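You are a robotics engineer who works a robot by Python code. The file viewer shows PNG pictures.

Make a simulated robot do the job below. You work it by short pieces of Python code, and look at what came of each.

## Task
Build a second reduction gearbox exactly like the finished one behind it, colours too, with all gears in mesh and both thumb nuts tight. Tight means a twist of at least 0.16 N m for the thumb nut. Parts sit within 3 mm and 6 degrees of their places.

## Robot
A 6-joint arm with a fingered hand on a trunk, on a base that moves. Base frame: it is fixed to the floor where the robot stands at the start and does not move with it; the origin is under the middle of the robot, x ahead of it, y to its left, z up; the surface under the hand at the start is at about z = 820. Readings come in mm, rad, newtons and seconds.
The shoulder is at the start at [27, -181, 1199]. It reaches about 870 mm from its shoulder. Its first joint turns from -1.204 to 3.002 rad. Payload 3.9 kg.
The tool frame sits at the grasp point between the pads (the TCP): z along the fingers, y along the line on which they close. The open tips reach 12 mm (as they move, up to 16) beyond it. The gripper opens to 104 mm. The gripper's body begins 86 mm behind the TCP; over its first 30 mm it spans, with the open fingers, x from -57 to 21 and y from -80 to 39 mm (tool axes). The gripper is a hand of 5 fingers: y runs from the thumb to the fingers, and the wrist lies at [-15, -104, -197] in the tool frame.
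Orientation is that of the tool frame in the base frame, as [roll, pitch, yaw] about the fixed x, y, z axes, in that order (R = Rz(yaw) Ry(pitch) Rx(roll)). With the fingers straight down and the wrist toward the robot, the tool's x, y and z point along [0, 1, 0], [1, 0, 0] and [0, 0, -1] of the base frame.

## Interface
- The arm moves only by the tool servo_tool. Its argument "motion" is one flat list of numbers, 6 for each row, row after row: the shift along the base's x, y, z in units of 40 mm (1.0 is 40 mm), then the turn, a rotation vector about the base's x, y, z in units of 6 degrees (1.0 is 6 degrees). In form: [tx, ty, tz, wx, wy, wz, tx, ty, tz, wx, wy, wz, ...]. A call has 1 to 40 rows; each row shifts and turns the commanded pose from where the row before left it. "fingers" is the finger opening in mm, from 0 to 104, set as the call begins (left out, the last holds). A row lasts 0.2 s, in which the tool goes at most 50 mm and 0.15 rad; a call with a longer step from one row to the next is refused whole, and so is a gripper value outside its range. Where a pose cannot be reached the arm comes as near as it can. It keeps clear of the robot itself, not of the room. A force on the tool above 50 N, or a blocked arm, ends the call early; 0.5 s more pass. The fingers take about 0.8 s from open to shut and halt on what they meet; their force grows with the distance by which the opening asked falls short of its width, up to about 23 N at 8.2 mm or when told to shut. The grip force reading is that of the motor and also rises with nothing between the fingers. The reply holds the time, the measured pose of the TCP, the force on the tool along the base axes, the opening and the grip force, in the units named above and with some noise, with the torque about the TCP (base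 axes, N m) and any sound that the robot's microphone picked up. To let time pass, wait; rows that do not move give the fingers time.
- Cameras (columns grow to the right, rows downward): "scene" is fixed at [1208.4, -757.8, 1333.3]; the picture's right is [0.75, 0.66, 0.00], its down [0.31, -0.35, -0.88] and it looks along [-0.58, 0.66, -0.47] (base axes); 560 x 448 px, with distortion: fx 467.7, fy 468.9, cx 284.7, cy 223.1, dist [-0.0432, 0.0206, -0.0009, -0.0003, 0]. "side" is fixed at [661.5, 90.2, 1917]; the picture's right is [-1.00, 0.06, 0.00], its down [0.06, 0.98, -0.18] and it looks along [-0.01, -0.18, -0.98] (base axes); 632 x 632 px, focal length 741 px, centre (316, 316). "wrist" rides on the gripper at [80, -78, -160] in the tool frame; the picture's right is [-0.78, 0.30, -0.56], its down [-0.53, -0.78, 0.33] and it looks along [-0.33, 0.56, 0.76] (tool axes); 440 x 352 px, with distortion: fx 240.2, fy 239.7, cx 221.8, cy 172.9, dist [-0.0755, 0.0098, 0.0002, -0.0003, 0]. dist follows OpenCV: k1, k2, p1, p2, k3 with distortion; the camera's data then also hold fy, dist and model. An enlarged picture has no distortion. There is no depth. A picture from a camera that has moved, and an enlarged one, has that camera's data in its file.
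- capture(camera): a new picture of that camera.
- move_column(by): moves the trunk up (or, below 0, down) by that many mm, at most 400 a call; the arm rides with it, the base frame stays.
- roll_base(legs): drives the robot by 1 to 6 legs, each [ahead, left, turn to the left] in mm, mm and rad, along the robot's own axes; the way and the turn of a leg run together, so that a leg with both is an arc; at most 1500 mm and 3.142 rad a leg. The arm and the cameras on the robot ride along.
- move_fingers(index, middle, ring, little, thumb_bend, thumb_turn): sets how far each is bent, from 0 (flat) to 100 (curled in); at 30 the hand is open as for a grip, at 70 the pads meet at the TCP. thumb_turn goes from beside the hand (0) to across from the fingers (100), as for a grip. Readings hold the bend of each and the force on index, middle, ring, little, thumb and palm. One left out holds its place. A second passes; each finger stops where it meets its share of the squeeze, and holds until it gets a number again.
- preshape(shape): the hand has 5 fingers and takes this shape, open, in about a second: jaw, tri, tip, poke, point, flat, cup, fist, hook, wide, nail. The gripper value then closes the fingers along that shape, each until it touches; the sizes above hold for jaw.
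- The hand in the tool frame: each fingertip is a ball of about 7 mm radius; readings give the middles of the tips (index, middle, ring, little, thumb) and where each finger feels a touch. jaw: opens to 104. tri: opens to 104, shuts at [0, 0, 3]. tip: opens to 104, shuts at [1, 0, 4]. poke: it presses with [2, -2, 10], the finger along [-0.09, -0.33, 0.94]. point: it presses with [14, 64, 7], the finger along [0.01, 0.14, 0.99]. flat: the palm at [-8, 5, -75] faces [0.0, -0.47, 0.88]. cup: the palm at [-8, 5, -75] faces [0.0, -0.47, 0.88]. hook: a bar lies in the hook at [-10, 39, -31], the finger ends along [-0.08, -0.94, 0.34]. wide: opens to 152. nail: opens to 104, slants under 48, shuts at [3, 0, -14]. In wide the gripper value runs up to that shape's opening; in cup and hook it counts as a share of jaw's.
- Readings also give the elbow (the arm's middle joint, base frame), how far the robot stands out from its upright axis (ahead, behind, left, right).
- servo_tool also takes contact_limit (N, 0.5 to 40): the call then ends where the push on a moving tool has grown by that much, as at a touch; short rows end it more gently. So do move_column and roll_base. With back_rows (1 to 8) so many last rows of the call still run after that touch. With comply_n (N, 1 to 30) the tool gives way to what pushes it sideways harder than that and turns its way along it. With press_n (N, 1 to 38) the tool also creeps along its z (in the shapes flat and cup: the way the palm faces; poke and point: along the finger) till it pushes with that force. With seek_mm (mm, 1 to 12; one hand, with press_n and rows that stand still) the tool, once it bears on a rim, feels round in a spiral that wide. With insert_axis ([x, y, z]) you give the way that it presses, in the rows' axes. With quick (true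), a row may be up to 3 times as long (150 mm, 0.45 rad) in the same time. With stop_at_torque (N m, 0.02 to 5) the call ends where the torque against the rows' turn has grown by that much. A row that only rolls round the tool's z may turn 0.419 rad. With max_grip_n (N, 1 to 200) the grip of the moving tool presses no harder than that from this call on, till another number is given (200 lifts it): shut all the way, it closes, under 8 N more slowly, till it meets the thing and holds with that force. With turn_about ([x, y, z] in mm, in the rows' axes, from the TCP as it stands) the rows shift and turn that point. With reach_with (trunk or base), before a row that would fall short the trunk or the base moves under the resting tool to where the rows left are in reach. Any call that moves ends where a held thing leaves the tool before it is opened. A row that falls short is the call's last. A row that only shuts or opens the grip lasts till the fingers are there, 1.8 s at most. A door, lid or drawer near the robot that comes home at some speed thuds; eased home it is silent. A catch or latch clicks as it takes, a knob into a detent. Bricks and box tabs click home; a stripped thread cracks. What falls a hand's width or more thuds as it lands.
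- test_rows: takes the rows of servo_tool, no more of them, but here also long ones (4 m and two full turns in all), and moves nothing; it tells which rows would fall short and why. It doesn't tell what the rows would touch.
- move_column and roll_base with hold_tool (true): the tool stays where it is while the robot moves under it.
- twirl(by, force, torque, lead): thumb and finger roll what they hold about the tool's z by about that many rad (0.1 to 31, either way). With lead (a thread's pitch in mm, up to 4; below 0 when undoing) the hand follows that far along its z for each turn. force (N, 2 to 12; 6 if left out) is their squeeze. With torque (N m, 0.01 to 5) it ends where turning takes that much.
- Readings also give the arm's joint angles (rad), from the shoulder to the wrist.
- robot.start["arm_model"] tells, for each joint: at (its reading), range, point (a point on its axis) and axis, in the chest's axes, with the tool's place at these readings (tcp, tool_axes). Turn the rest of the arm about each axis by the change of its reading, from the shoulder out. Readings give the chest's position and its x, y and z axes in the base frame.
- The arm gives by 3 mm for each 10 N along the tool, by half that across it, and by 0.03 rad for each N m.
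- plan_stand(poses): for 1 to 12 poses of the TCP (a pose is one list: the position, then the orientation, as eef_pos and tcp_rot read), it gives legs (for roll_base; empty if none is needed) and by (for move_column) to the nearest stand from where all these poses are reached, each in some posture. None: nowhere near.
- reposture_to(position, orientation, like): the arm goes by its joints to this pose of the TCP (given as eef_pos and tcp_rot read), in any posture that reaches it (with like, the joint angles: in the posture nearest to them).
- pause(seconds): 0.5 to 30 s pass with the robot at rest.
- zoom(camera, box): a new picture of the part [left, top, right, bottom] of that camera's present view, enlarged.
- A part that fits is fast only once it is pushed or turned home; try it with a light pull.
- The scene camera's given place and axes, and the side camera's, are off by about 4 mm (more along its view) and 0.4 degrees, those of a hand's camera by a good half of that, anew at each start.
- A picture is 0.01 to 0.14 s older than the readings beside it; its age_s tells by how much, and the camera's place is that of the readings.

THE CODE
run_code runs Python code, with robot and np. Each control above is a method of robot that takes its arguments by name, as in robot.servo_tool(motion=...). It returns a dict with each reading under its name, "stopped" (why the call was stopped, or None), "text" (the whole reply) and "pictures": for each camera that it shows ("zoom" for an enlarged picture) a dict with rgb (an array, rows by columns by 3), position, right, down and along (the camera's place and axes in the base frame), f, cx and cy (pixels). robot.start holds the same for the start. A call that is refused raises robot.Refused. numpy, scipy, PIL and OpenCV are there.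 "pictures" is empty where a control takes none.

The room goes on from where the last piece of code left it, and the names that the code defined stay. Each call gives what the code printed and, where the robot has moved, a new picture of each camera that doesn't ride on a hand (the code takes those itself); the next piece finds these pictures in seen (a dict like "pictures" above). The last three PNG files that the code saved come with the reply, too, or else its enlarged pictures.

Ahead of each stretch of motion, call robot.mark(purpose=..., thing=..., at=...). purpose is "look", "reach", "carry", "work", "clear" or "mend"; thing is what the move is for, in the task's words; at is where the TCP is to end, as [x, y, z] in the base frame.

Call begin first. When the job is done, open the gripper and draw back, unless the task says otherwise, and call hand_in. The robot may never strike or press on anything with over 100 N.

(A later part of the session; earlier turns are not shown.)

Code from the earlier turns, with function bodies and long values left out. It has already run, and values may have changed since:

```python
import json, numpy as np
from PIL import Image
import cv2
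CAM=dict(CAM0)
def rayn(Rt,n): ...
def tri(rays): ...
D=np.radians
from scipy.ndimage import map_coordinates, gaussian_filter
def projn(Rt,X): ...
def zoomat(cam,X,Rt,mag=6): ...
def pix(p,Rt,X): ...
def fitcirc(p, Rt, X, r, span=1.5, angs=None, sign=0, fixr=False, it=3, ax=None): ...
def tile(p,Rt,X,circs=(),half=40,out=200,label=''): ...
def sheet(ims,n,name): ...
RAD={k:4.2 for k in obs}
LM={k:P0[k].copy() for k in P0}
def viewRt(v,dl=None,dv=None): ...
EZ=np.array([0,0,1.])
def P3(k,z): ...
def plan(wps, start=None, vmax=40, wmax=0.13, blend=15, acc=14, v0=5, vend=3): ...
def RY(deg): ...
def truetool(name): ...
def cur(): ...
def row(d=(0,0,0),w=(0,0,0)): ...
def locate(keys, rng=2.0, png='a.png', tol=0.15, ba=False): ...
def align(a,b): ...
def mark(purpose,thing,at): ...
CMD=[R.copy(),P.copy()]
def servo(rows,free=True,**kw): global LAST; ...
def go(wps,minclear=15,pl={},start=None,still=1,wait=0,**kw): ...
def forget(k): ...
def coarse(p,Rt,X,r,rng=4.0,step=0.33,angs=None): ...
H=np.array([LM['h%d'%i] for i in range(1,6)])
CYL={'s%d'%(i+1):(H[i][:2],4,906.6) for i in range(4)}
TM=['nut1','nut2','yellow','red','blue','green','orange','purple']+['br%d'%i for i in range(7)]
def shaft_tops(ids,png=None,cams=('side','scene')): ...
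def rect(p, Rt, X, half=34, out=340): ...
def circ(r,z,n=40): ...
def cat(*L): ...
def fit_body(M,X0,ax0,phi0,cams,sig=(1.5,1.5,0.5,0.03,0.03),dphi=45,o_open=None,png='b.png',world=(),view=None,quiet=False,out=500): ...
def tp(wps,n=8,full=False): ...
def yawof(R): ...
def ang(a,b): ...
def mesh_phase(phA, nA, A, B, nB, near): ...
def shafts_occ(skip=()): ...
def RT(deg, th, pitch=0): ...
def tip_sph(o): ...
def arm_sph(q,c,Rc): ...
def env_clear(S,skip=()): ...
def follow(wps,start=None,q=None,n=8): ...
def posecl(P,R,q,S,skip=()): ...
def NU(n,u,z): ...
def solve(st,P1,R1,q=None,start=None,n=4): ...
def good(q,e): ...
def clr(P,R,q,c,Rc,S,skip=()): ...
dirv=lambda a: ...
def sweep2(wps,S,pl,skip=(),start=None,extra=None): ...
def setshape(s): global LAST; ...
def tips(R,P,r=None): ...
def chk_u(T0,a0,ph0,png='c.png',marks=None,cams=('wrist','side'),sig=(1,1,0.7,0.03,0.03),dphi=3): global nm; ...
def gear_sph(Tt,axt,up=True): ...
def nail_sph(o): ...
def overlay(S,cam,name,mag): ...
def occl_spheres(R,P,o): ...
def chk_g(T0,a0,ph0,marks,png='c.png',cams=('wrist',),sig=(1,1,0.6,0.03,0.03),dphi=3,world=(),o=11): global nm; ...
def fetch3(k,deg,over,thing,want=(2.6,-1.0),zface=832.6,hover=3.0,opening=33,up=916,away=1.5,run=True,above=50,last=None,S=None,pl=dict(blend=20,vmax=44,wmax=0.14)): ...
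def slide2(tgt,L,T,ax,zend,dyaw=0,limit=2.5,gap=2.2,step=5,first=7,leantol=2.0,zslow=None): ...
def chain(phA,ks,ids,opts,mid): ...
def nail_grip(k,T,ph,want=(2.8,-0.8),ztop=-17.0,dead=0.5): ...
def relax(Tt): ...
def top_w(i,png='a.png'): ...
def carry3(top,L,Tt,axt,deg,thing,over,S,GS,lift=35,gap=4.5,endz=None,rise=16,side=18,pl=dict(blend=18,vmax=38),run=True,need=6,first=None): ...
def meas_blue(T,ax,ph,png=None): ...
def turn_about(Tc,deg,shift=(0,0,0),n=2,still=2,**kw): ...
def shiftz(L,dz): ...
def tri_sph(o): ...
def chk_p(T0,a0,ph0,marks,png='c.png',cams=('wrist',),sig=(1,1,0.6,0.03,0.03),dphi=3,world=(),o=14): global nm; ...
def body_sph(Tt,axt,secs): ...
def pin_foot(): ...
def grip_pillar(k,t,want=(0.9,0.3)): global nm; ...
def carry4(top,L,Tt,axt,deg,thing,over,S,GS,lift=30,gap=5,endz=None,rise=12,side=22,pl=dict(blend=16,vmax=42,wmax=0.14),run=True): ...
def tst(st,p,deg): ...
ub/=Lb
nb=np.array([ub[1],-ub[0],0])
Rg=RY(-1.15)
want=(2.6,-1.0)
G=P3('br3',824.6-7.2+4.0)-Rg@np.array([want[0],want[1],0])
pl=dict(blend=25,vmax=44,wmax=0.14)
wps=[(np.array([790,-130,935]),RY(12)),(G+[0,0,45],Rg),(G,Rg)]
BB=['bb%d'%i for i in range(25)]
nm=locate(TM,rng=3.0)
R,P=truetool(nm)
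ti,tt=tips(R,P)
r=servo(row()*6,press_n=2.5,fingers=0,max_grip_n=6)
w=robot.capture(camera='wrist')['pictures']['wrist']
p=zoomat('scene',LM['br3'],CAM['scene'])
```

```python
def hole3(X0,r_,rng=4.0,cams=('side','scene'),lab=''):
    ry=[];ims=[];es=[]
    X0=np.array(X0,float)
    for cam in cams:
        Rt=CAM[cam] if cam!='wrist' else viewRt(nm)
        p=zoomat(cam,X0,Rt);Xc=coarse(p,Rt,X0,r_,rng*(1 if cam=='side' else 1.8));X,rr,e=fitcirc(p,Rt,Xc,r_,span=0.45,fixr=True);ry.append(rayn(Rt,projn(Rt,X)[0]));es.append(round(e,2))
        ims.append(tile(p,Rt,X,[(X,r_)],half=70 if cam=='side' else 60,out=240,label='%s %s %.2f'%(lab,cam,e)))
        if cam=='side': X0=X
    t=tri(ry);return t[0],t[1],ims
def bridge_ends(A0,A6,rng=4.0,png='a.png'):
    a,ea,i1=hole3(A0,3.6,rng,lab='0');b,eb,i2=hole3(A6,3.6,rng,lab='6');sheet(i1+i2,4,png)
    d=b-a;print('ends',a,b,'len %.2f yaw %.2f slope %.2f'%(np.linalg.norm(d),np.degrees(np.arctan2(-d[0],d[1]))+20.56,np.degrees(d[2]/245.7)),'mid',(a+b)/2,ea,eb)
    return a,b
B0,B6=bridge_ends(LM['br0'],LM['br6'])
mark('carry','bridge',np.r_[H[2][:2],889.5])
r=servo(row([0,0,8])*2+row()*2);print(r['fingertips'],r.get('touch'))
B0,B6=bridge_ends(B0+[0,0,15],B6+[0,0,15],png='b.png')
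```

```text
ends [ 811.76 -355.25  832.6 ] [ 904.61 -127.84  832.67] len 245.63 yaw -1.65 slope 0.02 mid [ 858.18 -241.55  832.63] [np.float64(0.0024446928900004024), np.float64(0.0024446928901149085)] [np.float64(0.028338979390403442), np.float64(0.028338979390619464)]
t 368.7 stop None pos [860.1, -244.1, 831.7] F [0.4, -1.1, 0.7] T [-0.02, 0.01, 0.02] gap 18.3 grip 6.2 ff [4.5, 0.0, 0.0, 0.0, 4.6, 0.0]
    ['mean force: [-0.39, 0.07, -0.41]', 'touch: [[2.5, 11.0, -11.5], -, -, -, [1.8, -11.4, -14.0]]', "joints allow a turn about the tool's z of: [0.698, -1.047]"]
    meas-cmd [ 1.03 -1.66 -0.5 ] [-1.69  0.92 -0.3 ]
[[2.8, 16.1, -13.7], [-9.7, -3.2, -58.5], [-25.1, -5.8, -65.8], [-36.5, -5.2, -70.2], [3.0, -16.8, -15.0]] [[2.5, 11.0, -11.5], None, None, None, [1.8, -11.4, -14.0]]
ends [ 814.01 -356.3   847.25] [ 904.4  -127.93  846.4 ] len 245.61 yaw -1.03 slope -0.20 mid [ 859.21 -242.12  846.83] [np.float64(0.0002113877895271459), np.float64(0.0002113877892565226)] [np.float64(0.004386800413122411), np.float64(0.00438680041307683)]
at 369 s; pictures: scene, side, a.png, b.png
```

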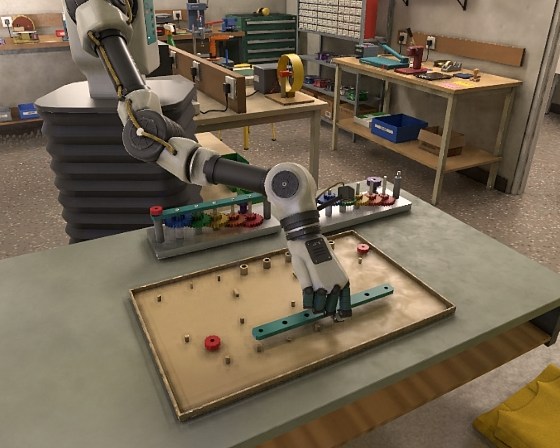

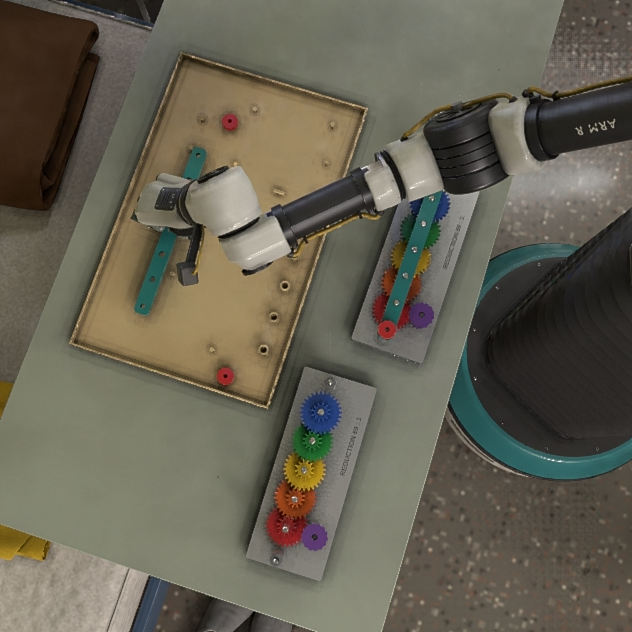

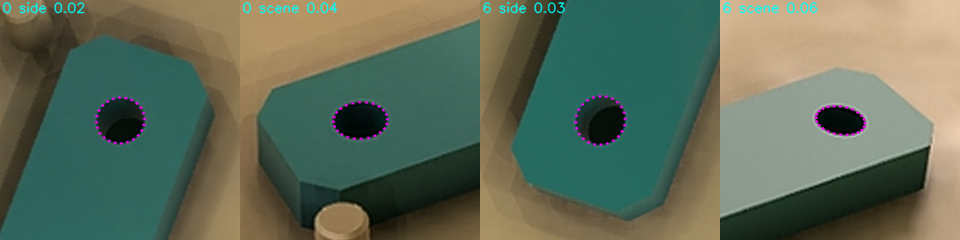

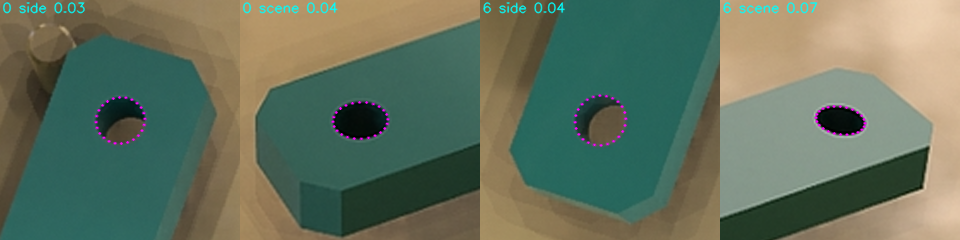

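```python
for k in BB: CYL.pop(k,None)
R,P=CMD;Rm,Pm=cur()
At,Bt=Rm.T@(B0-Pm),Rm.T@(B6-Pm);print(At,Bt)
def bridge_sph(At,Bt):
    d=(Bt-At)/245.7;e=np.cross([0,0,1],d);e/=np.linalg.norm(e);S=[]
    for s in np.linspace(-8,253.7,40):
        for t in (-7,0,7): S.append(np.r_[At+s*d+t*e+[0,0,4],4.3])
    return np.array(S)
BS=bridge_sph(At,Bt)
MID=(LM['st1']+LM['st2'])/2;US=LM['st2']-LM['st1'];US[2]=0;US/=np.linalg.norm(US);NS=np.array([US[1],-US[0],0])
Rh=align(Rm@(Bt-At),US)@Rm;Ph=np.r_[MID[:2],912.2+8+5]-Rh@(At+Bt)/2
print(Ph,yawof(Rh),np.degrees(Rh[:2,2]))
pl=dict(blend=22,vmax=30,wmax=0.1)
wps=[(P+[-5,5,45],R),(np.r_[(Ph+75*NS-25*US)[:2],Ph[2]+16],Rh),(Ph+[0,0,14]+10*NS,Rh),(Ph,Rh)]
sweep2(wps,nail_sph(9.5),pl);sweep2(wps,BS,pl)
rows,PP,RR=plan(wps,start=tuple(CMD),**pl);print(np.round(PP,0))
```

```text
[-121.01   -1.16  -15.17] [124.6   -1.47 -14.07]
[682.11 119.69 910.57] -0.2822271080655412 [0.04 0.26]
18 hand (14.5, 's3', 7, 17) arm (46.8, 'model', 14, 7) qmin [ 0.43 -0.17  0.93 -0.72 -1.52  0.89] qmax [ 0.66  0.65  1.29  0.09 -1.03  1.08] dq 0.1 every row is in reach
18 hand (4.6, 'st1', 4, 17) arm (46.8, 'model', 14, 7) qmin [ 0.43 -0.17  0.93 -0.72 -1.52  0.89] qmax [ 0.66  0.65  1.29  0.09 -1.03  1.08] dq 0.1 every row is in reach
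[[ 858. -242.  838.]
 [ 856. -240.  856.]
 [ 851. -228.  877.]
 [ 841. -202.  883.]
 [ 831. -175.  888.]
 [ 821. -147.  892.]
 [ 811. -119.  897.]
 [ 801.  -91.  901.]
 [ 791.  -63.  905.]
 [ 781.  -35.  910.]
 [ 771.   -7.  914.]
 [ 761.   21.  919.]
 [ 751.   48.  923.]
 [ 737.   74.  926.]
 [ 716.   94.  926.]
 [ 694.  112.  921.]
 [ 684.  119.  913.]
 [ 682.  120.  911.]]
at 369 s; pictures: scene, side
```

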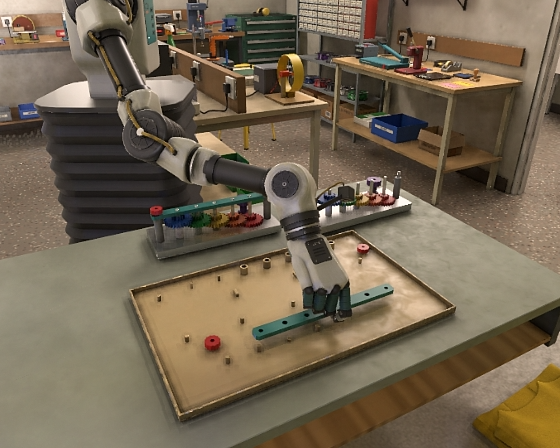

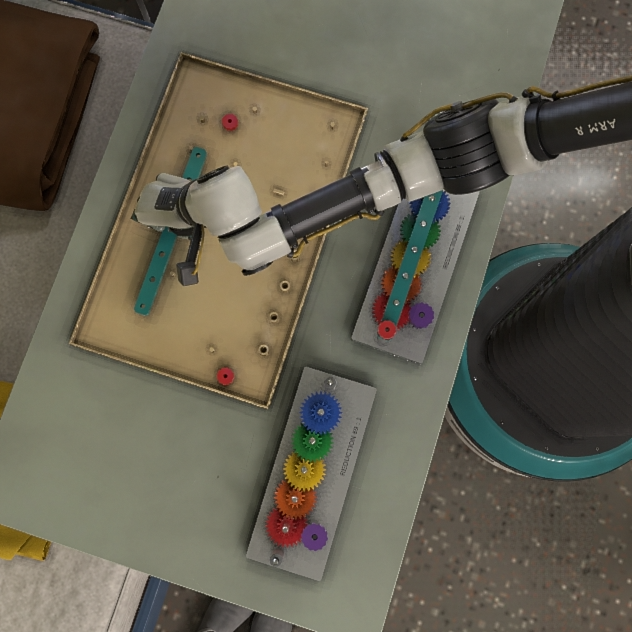

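```python
Ph=Ph+[0,0,1]
wps=[(P+[-5,5,45],R),(np.r_[(Ph+75*NS-25*US)[:2],Ph[2]+16],Rh),(Ph+[0,0,14]+10*NS,Rh),(Ph,Rh)]
r=go(wps,pl=pl,wait=0,still=3,minclear=10);print(r['fingertips'],r.get('touch'))
Rm,Pm=cur()
B0,B6=bridge_ends(Pm+Rm@At,Pm+Rm@Bt,rng=4)
for B,k in ((B0,'st1'),(B6,'st2')): e=B-LM[k];print(k,'off n %.2f u %.2f gap %.2f'%(e@NS,e@US,e[2]-8))
p=robot.zoom(camera='scene',box=[290,150,420,254])['pictures']['zoom'];Image.fromarray(p['rgb']).save('b.png')
```

```text
t 373.1 stop None pos [683.8, 121.1, 911.7] F [0.4, 0.1, -0.5] T [0.0, 0.01, -0.04] gap 18.0 grip 5.9 ff [4.5, 0.0, 0.1, 0.1, 4.5, 0.0]
    ['mean force: [-0.08, -0.02, -0.52]', 'touch: [[1.9, 11.6, -13.2], -, -, -, [2.2, -11.2, -14.5]]', "joints allow a turn about the tool's z of: [1.047, -2.793]"]
    meas-cmd [1.91 1.46 1.05] [-5.12  1.86  2.28]
   rows 21 margin 0.24 clear 47 off [1.91 1.46 1.05] [-5.12  1.86  2.28]
[[2.8, 16.1, -13.7], [-9.7, -3.2, -58.5], [-25.1, -5.8, -65.8], [-36.5, -5.2, -70.2], [2.3, -17.1, -14.7]] [[1.9, 11.6, -13.2], None, None, None, [2.2, -11.2, -14.5]]
ends [641.13   7.43 928.29] [727.41 237.42 926.98] len 245.64 yaw -0.00 slope -0.31 mid [684.27 122.43 927.64] [np.float64(0.012032108474790715), np.float64(0.012032108474766384)] [np.float64(0.0434353998215953), np.float64(0.043435399821623824)]
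st1 off n 2.80 u 1.64 gap 8.07
st2 off n 1.90 u 1.55 gap 6.84
at 373 s; pictures: scene, side, a.png, b.png
```

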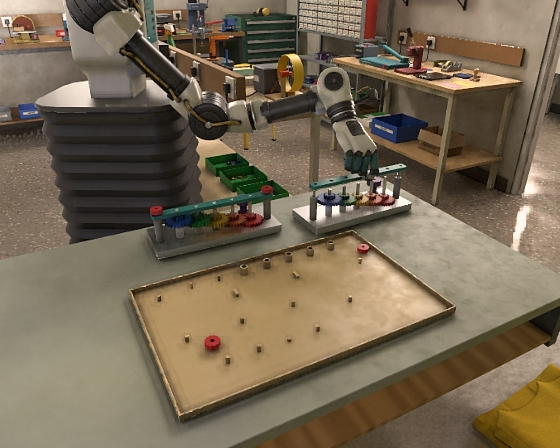

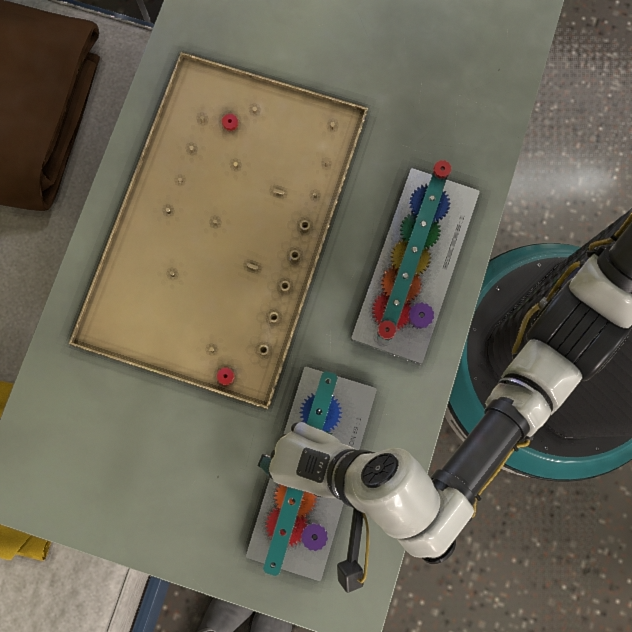

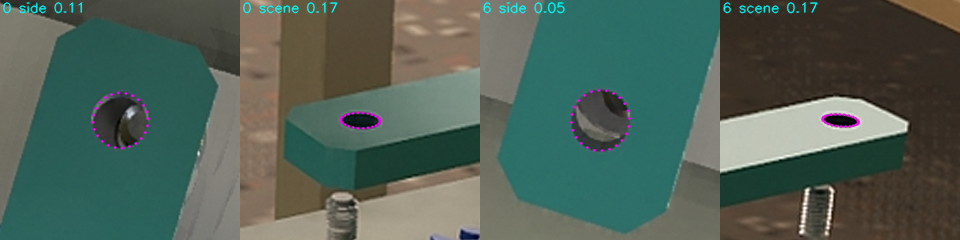

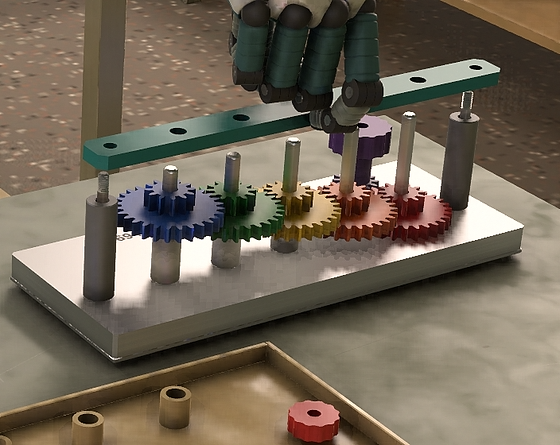

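```python
def seg(a,b,n):
    a,b=np.array(a,float),np.array(b,float);t=(np.arange(n)+.5)/n;return a+t[:,None]*(b-a),np.tile((b-a)/np.linalg.norm(b-a),(n,1))
def endm(sg):
    # sg=+1: end 6 (outward +x); sg=-1: end 0 (outward -x); -y is the side seen from the scene camera
    o=[(-22,11),(8,11),(12,7),(12,-7),(8,-11),(-22,-11)];L=[circ(3.6,0,24)]
    for (a,b) in zip(o[:-1],o[1:]): L.append(seg((sg*a[0],a[1],0),(sg*b[0],b[1],0),int(np.hypot(a[0]-b[0],a[1]-b[1])/1.0)))
    return dict(pts=cat(*L),occ=[],mid=0,size=26)
ENDM={1:endm(1),-1:endm(-1)}
def roll_fit(B0,B6):
    out=[];ph=np.degrees(np.arctan2((B6-B0)[1],(B6-B0)[0]));ims=[]
    for B,sg in ((B0,-1),(B6,1)):
        Tt,a,p_=fit_body(ENDM[sg],B,EZ,ph,['side','scene'],sig=(0.3,0.3,0.3,0.05,0.05),dphi=1,png=None,quiet=True,out=300);ims+=fit_body.ims
        e=Tt-8*a-LM['st1' if sg<0 else 'st2'];out.append((Tt,a,e))
        print('end',sg,'top',Tt,'roll(n) %.2f slope(u) %.2f'%(np.degrees(a@NS),np.degrees(a@US)),'bottom off n %.2f u %.2f gap %.2f'%(e@NS,e@US,e[2]))
    sheet(ims,4,'b.png');return out
o=roll_fit(B0,B6)
```

```text
end -1 top [641.2    7.41 928.26] roll(n) 1.08 slope(u) 0.41 bottom off n 2.72 u 1.58 gap 8.04
end 1 top [727.45 237.4  926.98] roll(n) 0.84 slope(u) 0.21 bottom off n 1.82 u 1.51 gap 6.84
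at 373 s; pictures: b.png
```

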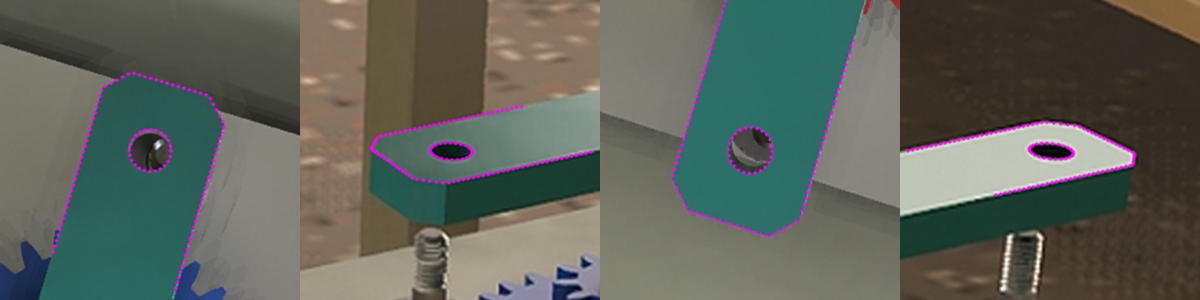

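```python
d=-1.9*NS-0.9*US+[0,0,-4.2];w=D(-0.2)*EZ+D(0.2)*NS
r=servo(row(d/2,w/2)*2+row()*2);print(r.get('touch'))
Rm,Pm=cur()
B0,B6=bridge_ends(B0+d,B6+d,rng=2.5);o=roll_fit(B0,B6)
```

```text
t 374.1 stop None pos [680.9, 120.3, 907.0] F [-0.2, 0.2, -1.1] T [-0.01, -0.01, -0.03] gap 18.0 grip 6.2 ff [4.6, 0.0, 0.0, 0.1, 4.5, 0.0]
    ['mean force: [0.08, -0.29, -0.62]', 'touch: [[1.7, 11.2, -13.0], -, -, -, [2.2, -10.5, -13.9]]', "joints allow a turn about the tool's z of: [1.047, -2.793]"]
    meas-cmd [ 1.04  0.53 -0.31] [-4.98  5.88 -2.82]
[[1.7, 11.2, -13.0], None, None, None, [2.2, -10.5, -13.9]]
ends [637.64   7.08 923.57] [725.79 236.39 922.25] len 245.67 yaw -0.47 slope -0.31 mid [681.71 121.74 922.91] [np.float64(0.03782085737382433), np.float64(0.037820857373660796)] [np.float64(0.030453629479859242), np.float64(0.030453629479638377)]
end -1 top [637.6    7.09 923.51] roll(n) 0.96 slope(u) 0.18 bottom off n -0.52 u 0.04 gap 3.28
end 1 top [725.81 236.36 922.29] roll(n) 0.94 slope(u) 0.24 bottom off n 0.64 u -0.04 gap 2.16
at 374 s; pictures: scene, side, a.png, b.png
```

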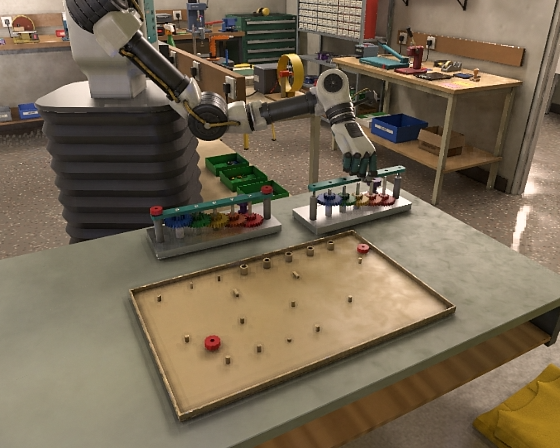

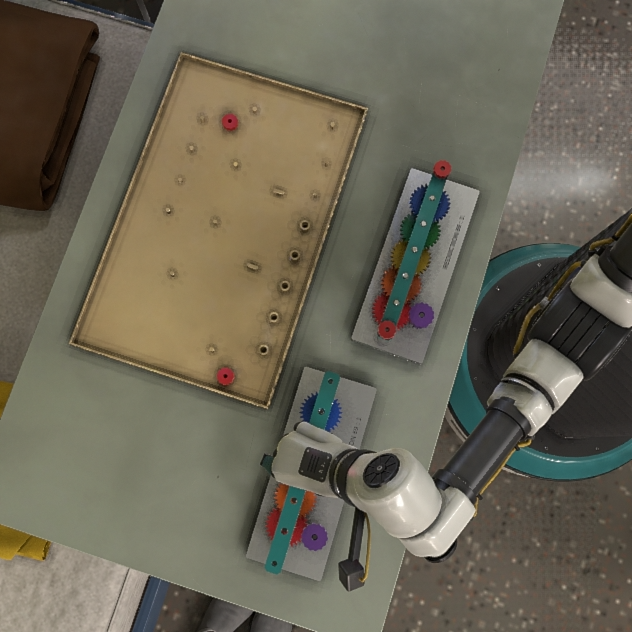

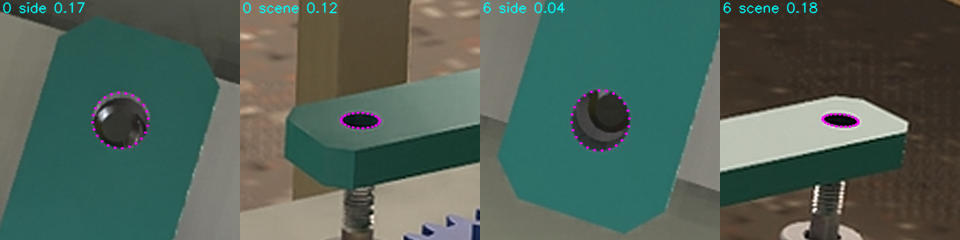

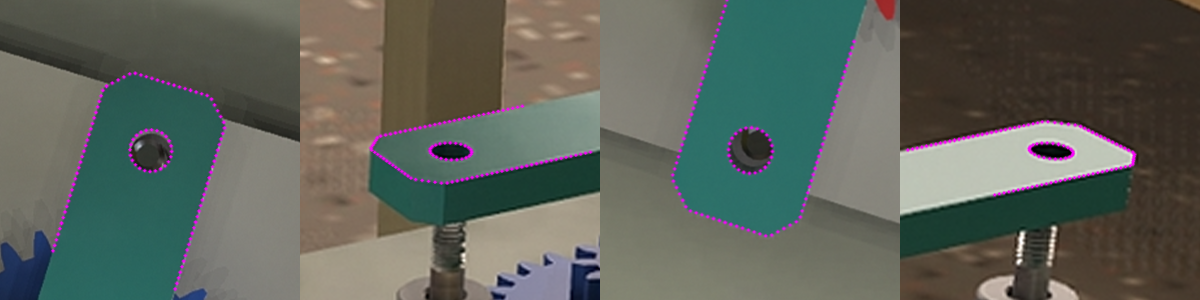

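```python
r=servo(row([0,0,-2.5],D(0.04)*EZ)*2+row([0,0,-2.6])*2+row()*2,contact_limit=2.5);print(r.get('touch'))
dz=r['eef_pos'][2]-907.0
B0,B6=bridge_ends(B0+[0,0,dz],B6+[0,0,dz],rng=2.0);o=roll_fit(B0,B6)
```

```text
t 375.5 stop None pos [682.0, 119.3, 897.2] F [-1.0, -0.2, -0.7] T [0.02, -0.04, 0.02] gap 18.3 grip 6.5 ff [5.5, 0.1, 0.1, 0.1, 5.3, 0.1]
    ['mean force: [-0.07, -0.21, -0.19]', 'touch: [[0.5, 11.2, -11.9], -, -, -, [2.0, -10.6, -13.9]]', "joints allow a turn about the tool's z of: [1.047, -2.618]"]
    meas-cmd [ 0.75 -0.47 -0.52] [-4.48  3.49 -3.33]
[[0.5, 11.2, -11.9], None, None, None, [2.0, -10.6, -13.9]]
ends [637.5    7.24 911.18] [724.35 235.   912.31] len 243.76 yaw -0.31 slope 0.26 mid [680.92 121.12 911.74] [np.float64(0.142996778327227), np.float64(0.14299677832750185)] [np.float64(1.9755786274798688), np.float64(1.9755786274801526)]
end -1 top [637.47   6.86 911.12] roll(n) -2.23 slope(u) 1.62 bottom off n -0.11 u -0.42 gap -9.10
end 1 top [726.08 236.08 912.29] roll(n) -0.02 slope(u) 1.60 bottom off n 1.13 u -0.40 gap -7.84
at 376 s; pictures: scene, side, a.png, b.png
```

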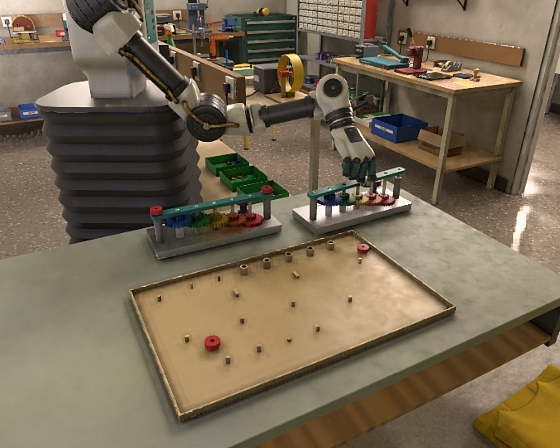

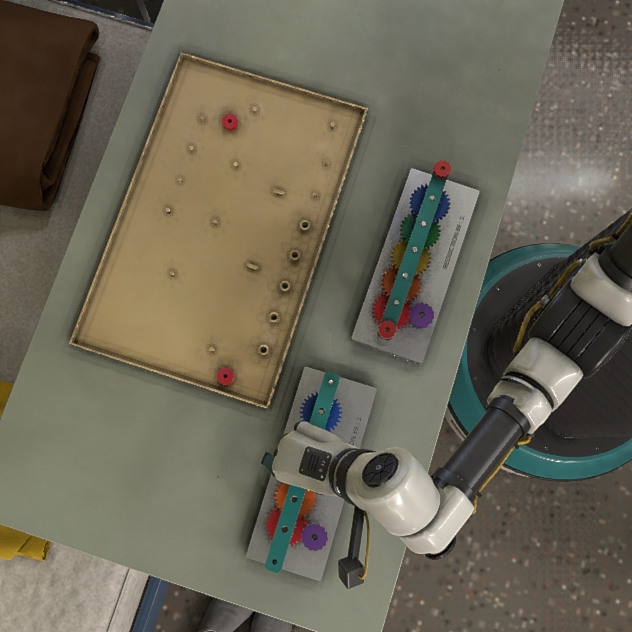

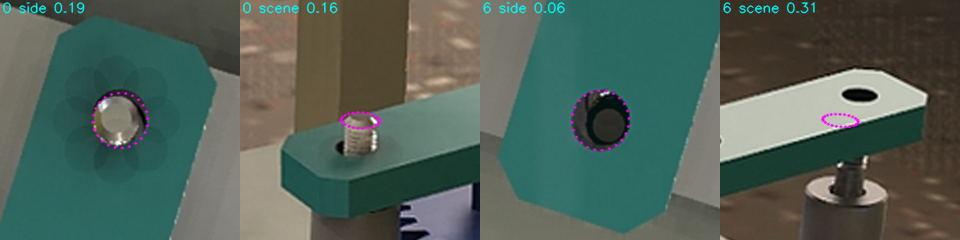

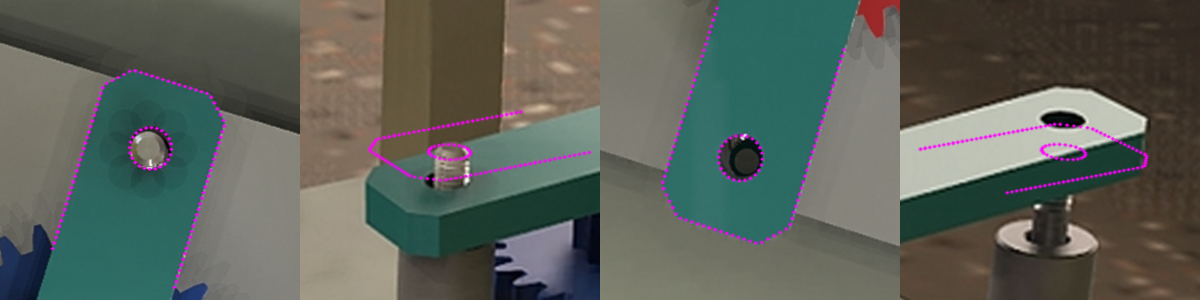

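```python
o=roll_fit(np.array([637.5,7.0,907.0]),np.array([725.6,236.0,918.5]))
def endfit(B,sg,ph,slope):
    a0=EZ-np.tan(D(slope))*US;a0/=np.linalg.norm(a0)
    Tt,a,p_=fit_body(ENDM[sg],np.array(B,float),a0,ph,['side','scene'],sig=(0.8,0.8,1.5,0.02,0.02),dphi=1,png=None,quiet=True,out=400)
    e=Tt-8*a-LM['st1' if sg<0 else 'st2']
    print('end',sg,'top',Tt,'roll(n) %.2f slope %.2f'%(np.degrees(a@NS),-np.degrees(a@US)),'bottom off n %.2f u %.2f gap %.2f'%(e@NS,e@US,e[2]));return Tt,a,fit_body.ims
B0,a0_,i1=endfit(o[0][0],-1,69,2.7);B6,a6_,i2=endfit(o[1][0],1,69,2.7);sheet(i1+i2,4,'b.png')
d=B6-B0;print(np.linalg.norm(d),np.degrees(d[2]/245.7));ax_=d/np.linalg.norm(d);up=np.cross(NS,ax_)
for i in range(5):
    c=B0+ax_*(122.85+(i-2)*40.36)-8*up;e=c-LM['s%d'%(i+1)];print('hole',i+1,'off n %.2f u %.2f gap %.2f'%(e@NS,e@US,e[2]))
p=robot.zoom(camera='scene',box=[335,155,415,219])['pictures']['zoom'];Image.fromarray(cv2.resize(p['rgb'],None,fx=2,fy=2,interpolation=cv2.INTER_CUBIC)).save('a.png')
w=robot.capture(camera='wrist')['pictures']['wrist'];Image.fromarray(cv2.resize(w['rgb'],None,fx=2,fy=2,interpolation=cv2.INTER_CUBIC)).save('c.png')
```

```text
end -1 top [637.31   6.25 905.94] roll(n) 1.18 slope(u) -2.93 bottom off n -0.52 u -0.41 gap -14.28
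end 1 top [725.66 235.1  918.28] roll(n) 1.12 slope(u) -2.76 bottom off n 0.93 u -0.85 gap -1.84
end -1 top [637.3    6.23 905.92] roll(n) 1.05 slope 2.87 bottom off n -0.50 u -0.44 gap -14.29
end 1 top [725.66 235.11 918.12] roll(n) 0.93 slope 2.91 bottom off n 0.95 u -0.82 gap -2.00
245.6469138022946 2.845294637314333
hole 1 off n -0.38 u -0.47 gap -6.57
hole 2 off n -0.17 u -0.66 gap -4.57
hole 3 off n 0.82 u -0.77 gap -2.57
hole 4 off n 0.47 u -0.53 gap -0.56
hole 5 off n 0.59 u -0.78 gap 1.44
at 376 s; pictures: b.png, a.png, c.png
```

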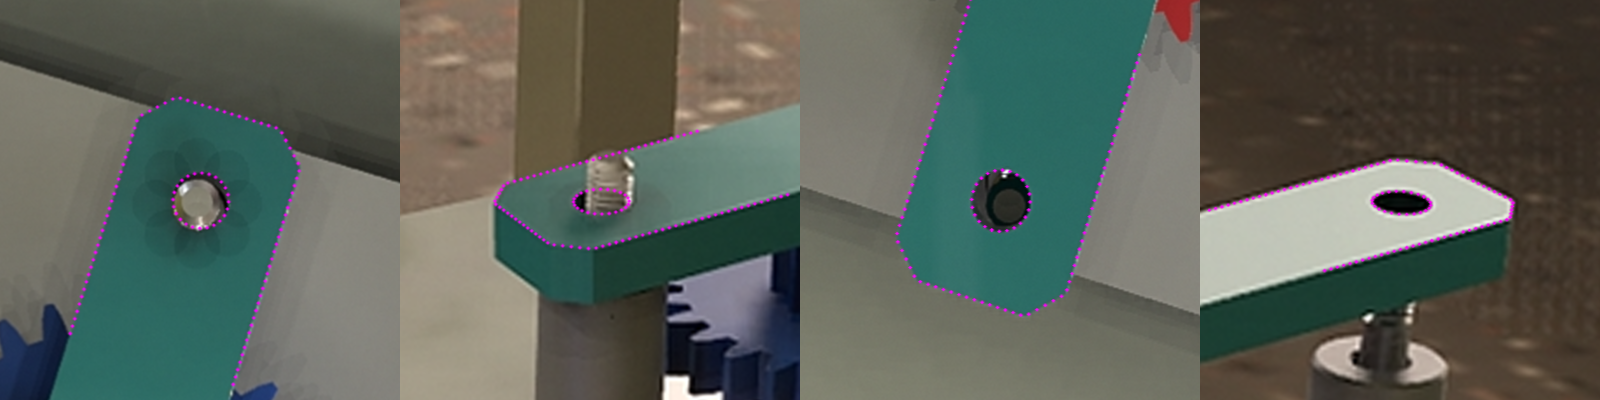

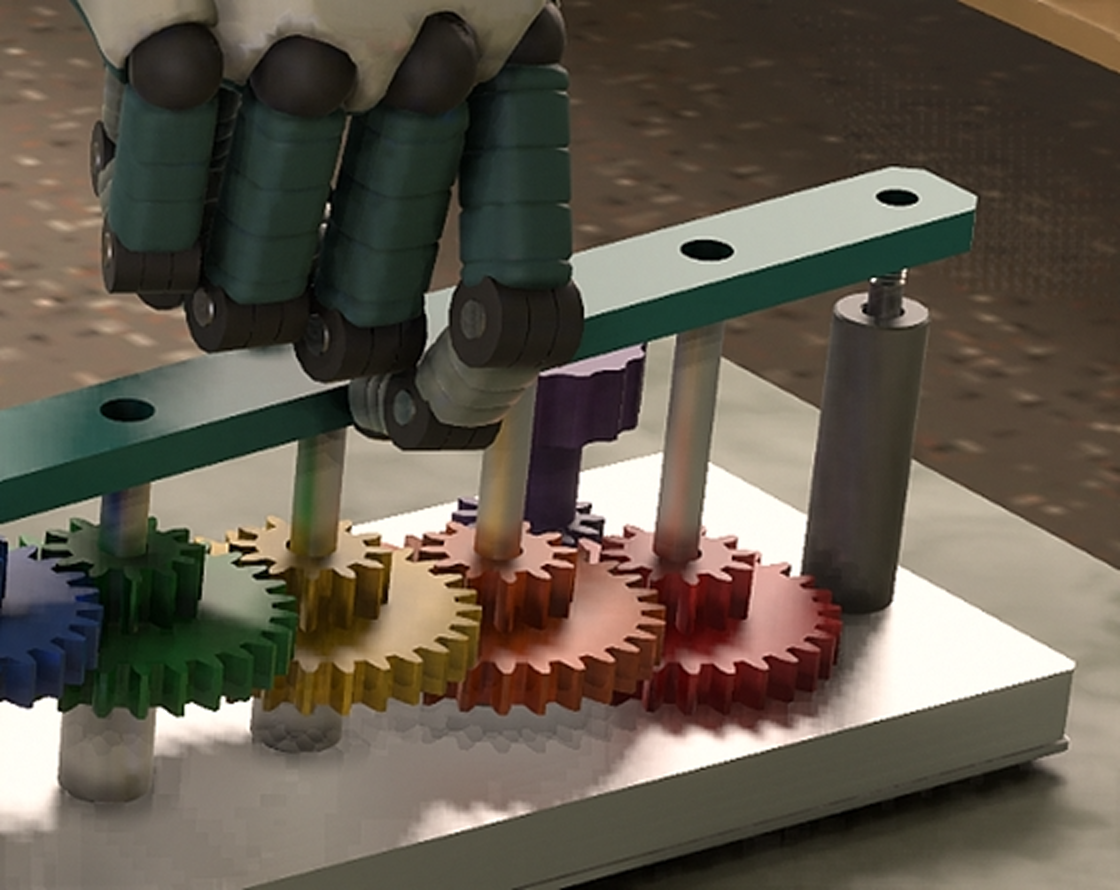

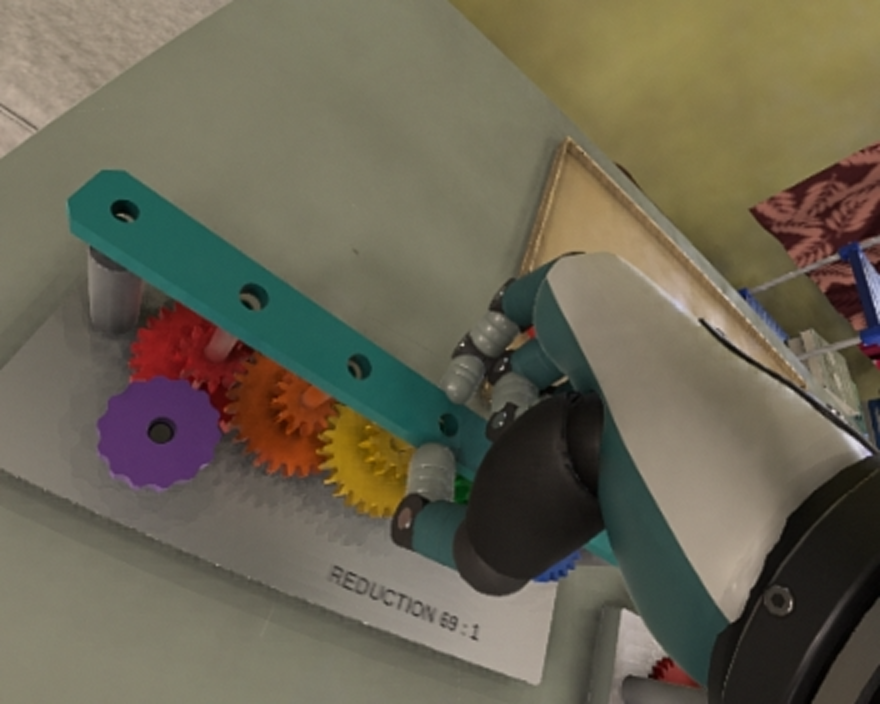

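```python
r=servo(row(0.5*US-0.3*NS+[0,0,-0.6],D(0.2)*EZ)+row()+row([0,0,-1.8])*4+row()*2,contact_limit=3);print(r.get('touch'))
dz=r['eef_pos'][2]-897.2;print(dz)
z6=max(904.7,2*(912+dz)-904.7)
B0,a0_,i1=endfit([637.7,6.7,904.8],-1,69.2,np.degrees((z6-904.7)/245));B6,a6_,i2=endfit([725.2,236.3,z6],1,69.2,np.degrees((z6-904.7)/245));sheet(i1+i2,4,'b.png')
p=robot.zoom(camera='scene',box=[290,150,420,254])['pictures']['zoom'];Image.fromarray(cv2.resize(p['rgb'],None,fx=2,fy=2,interpolation=cv2.INTER_CUBIC)).save('a.png')
```

```text
t 377.8 stop stopped in row 8: the force on the tool changed by as much as was asked; the commanded pose now lies on the row's line, as far along as the tool got pos [679.9, 120.7, 889.1] F [0.7, 1.6, 0.0] T [0.03, 0.01, 0.01] gap 18.3 grip 5.8 ff [6.3, 0.0, 0.0, 0.0, 5.5, 0.1]
    ['mean force: [0.65, 0.7, 1.43]', 'touch: [[0.4, 11.2, -11.5], -, -, -, [1.8, -10.5, -13.6]]', "joints allow a turn about the tool's z of: [0.873, -2.618]", "stopped in row 8: the force on the tool changed by as much as was asked; the commanded pose now lies on the row's line, as far along as the tool got"]
[[0.4, 11.2, -11.5], None, None, None, [1.8, -10.5, -13.6]]
-8.100000000000023
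end -1 top [637.3    6.98 904.57] roll(n) 0.81 slope -0.03 bottom off n -0.74 u -0.14 gap -15.66
end 1 top [724.43 236.64 904.69] roll(n) 1.15 slope 0.11 bottom off n -0.77 u -0.22 gap -15.44
at 378 s; pictures: scene, side, b.png, a.png
```

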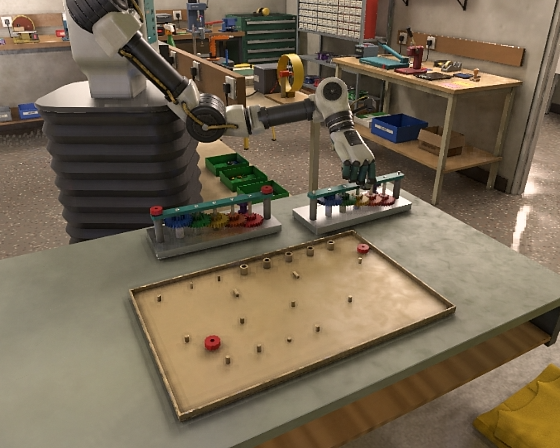

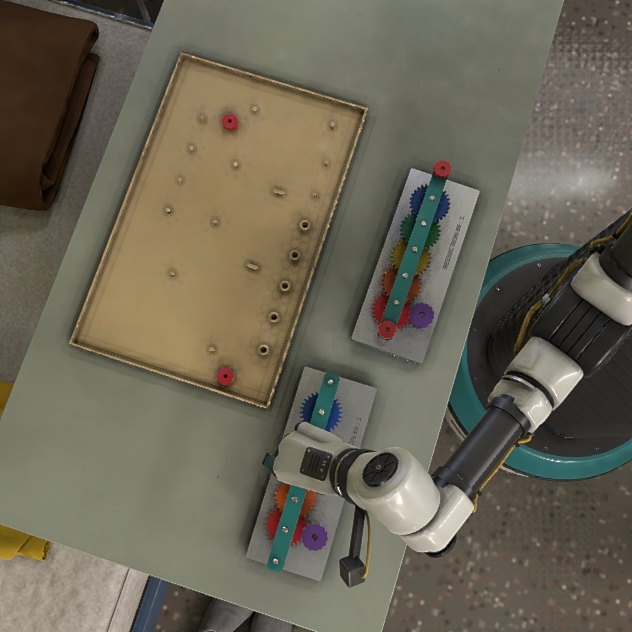

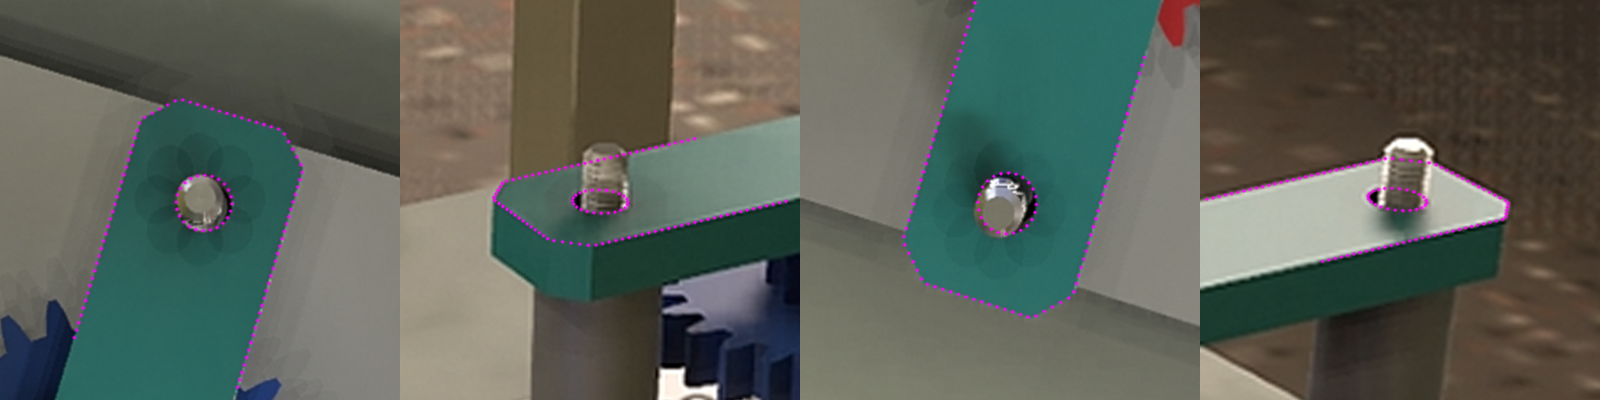

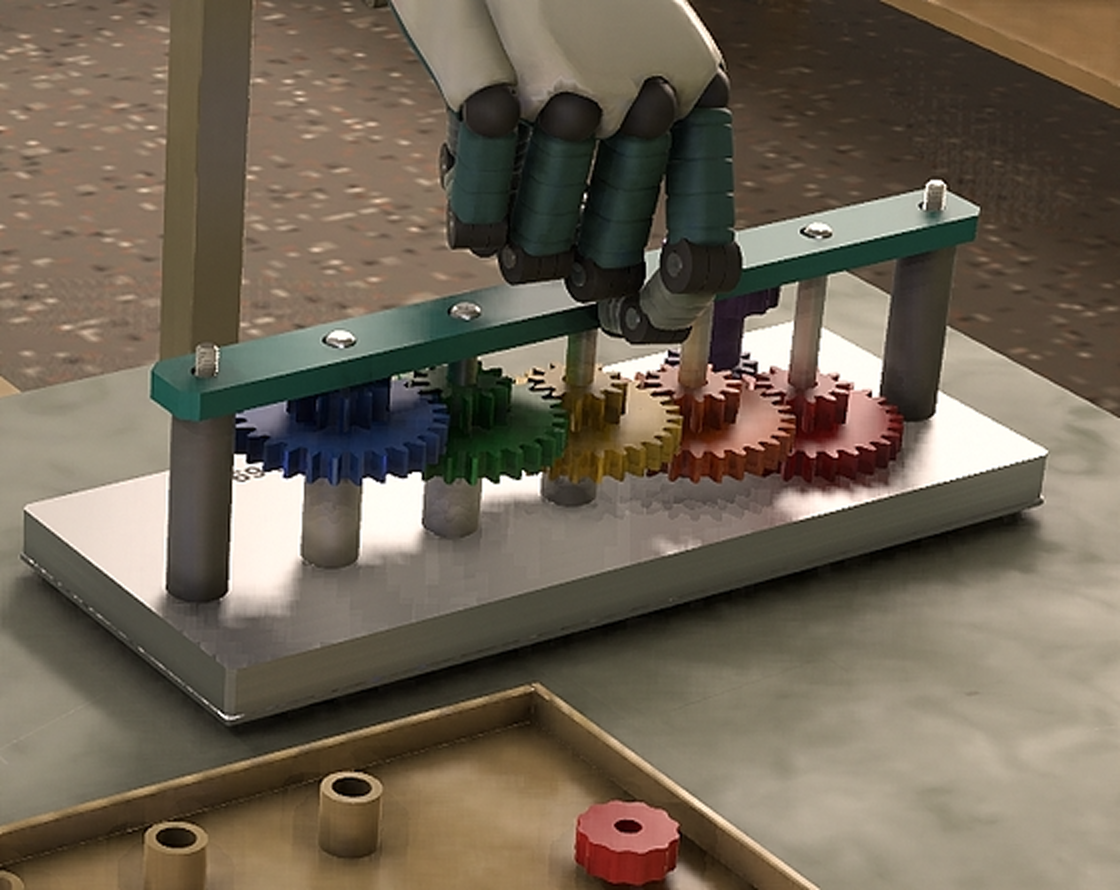

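```python
ims=[];NP={}
for k in ['nut1','nut2']:
    X=LM[k];p=zoomat('side',X,CAM['side']);ims.append(rect(p,CAM['side'],X,half=20,out=400))
    print(k,fitcirc(p,CAM['side'],X,3.3,span=0.45))
    a=np.radians(np.arange(0,360,1.0));rr=np.linspace(10,14.5,91);pts=X+np.c_[np.cos(a),np.sin(a),0*a][:,None]*rr[None,:,None]
    uv=pix(p,CAM['side'],pts.reshape(-1,3));img=gaussian_filter(p['rgb'].astype(float),(0.7,0.7,0))
    prof=np.stack([map_coordinates(img[...,c],[uv[:,1],uv[:,0]],order=1) for c in range(3)],-1).reshape(360,91,3)
    g=np.linalg.norm(np.gradient(prof,axis=1),axis=2);re=rr[g.argmax(1)];F=np.fft.rfft(re-re.mean());n=np.abs(F[5:30]).argmax()+5
    print('  r',np.percentile(re,[5,50,95]),'n',n,'crest at',(-np.degrees(np.angle(F[n]))/n)%(360/n));NP[k]=(-np.degrees(np.angle(F[n]))/n)%(360/n)
    q=zoomat('scene',X,CAM['scene']);ims.append(tile(q,CAM['scene'],X-[0,0,6],half=70,out=400))
sheet(ims,4,'a.png')
R,P=CMD
for k in ('st1','st2'):
    for d in (-40,-25,-10,0,10,25):
        print(k,d,tp([(P+[0,0,50],R),(P3(k,930),RY(d)),(P3(k,898),RY(d))],n=8))
```

```text
nut1 (array([ 764.38, -413.37,  836.6 ]), np.float64(3.304636557217608), 0.020285182226686516)
  r [11.6  12.35 14.5 ] n 12 crest at 5.459900457575273
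nut2 (array([788.69, -17.8 , 836.67]), np.float64(3.300002418932875), 0.027100349185438646)
  r [11.65 12.45 13.4 ] n 12 crest at 17.725974281396212
st1 -40 ok
st1 -25 ok
st1 -10 ok
st1 0 ok
st1 10 ok
st1 25 ok
st2 -40 row 14: the arm is stretched; short by 16.0 mm and 0.087 rad; the last pose is in reach with th
st2 -25 row 15: joint 3 at its end (1 is at the shoulder); short by 17.0 mm and 0.052 rad; the last pos
st2 -10 row 16: joint 3 at its end (1 is at the shoulder); short by 14.0 mm and 0.017 rad; the last pos
st2 0 row 20: joint 3 at its end (1 is at the shoulder); short by 6.0 mm and 0.0 rad; another posture
st2 10 ok
st2 25 ok
at 378 s; pictures: scene, side, a.png
```

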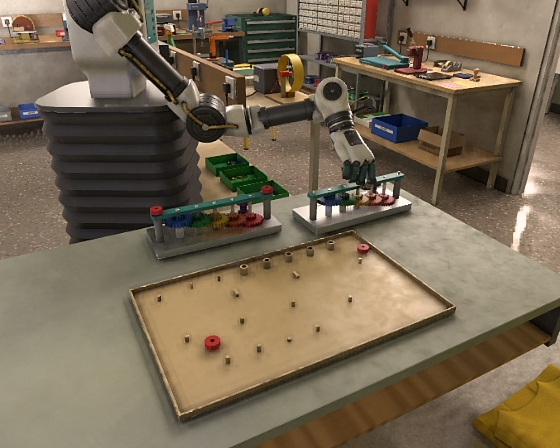

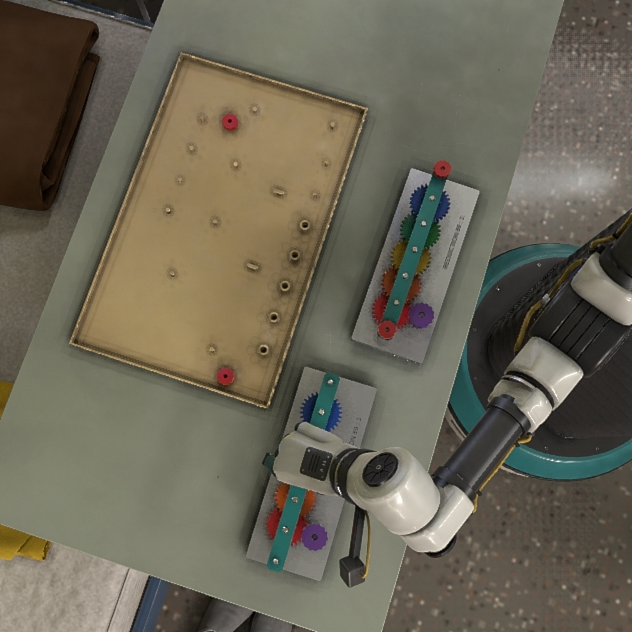

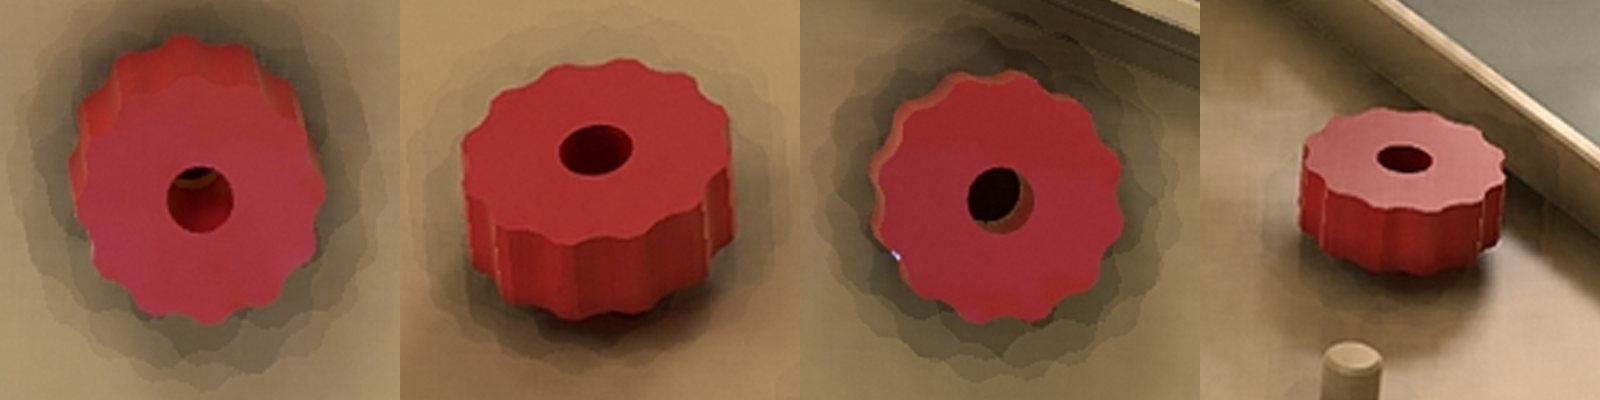

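```python
for i,s in enumerate(np.linspace(0,1,26)): CYL['bb%d'%i]=((LM['st1']+s*(LM['st2']-LM['st1']))[:2],12,904.7)
CYL['pl1']=(LM['st1'][:2],8.5,896.7)
R,P=CMD;Rg=RY(-6.7);want=(2.4,-0.4);G=P3('nut2',824.6-7.2+2.3)-Rg@np.array([want[0],want[1],0])
pl=dict(blend=16,vmax=40,wmax=0.14)
wps=[(P+[0,0,30],R),(np.r_[G[:2]+[-25,30],912],Rg),(G+[0,0,40],Rg),(G,Rg)]
sweep2(wps,nail_sph(17.5),pl,skip=['nut2']);sweep2(wps,nail_sph(17.5),pl,skip=['nut2']+['bb%d'%i for i in range(26)])
rows,PP,RR=plan(wps,start=tuple(CMD),**pl)
for P_,R_ in zip(PP,RR):
    S=nail_sph(17.5).copy();S[:,:3]=P_+S[:,:3]@R_.T;print(np.round(P_,0),env_clear(S,skip=['nut2']))
```

```text
11 hand (4.8, 'bb13', 0, 0) arm (21.5, 's1', 0, 10) qmin [ 0.6  -0.16  0.9  -0.72 -1.54  1.07] qmax [ 0.62  0.18  1.24 -0.43 -1.22  1.21] dq 0.1 every row is in reach
11 hand (6.0, 'table', 0, 10) arm (21.5, 's1', 0, 10) qmin [ 0.6  -0.16  0.9  -0.72 -1.54  1.07] qmax [ 0.62  0.18  1.24 -0.43 -1.22  1.21] dq 0.1 every row is in reach
[681. 121. 893.] (4.8, 'bb13', 0)
[681. 120. 909.] (15.2, 'bb13', 0)
[693. 104. 918.] (19.9, 's3', 7)
[714.  76. 916.] (20.1, 'bb10', 8)
[735.  47. 914.] (24.4, 'bb8', 9)
[756.  19. 912.] (44.5, 'bb6', 9)
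[772.  -1. 892.] (48.5, 'gblue', 9)
[785. -17. 864.] (39.3, 'rim', 7)
[788. -20. 837.] (18.7, 'rim', 7)
[788. -20. 822.] (8.7, 'table', 0)
[788. -20. 820.] (6.0, 'table', 0)
at 378 s; pictures: scene, side
```

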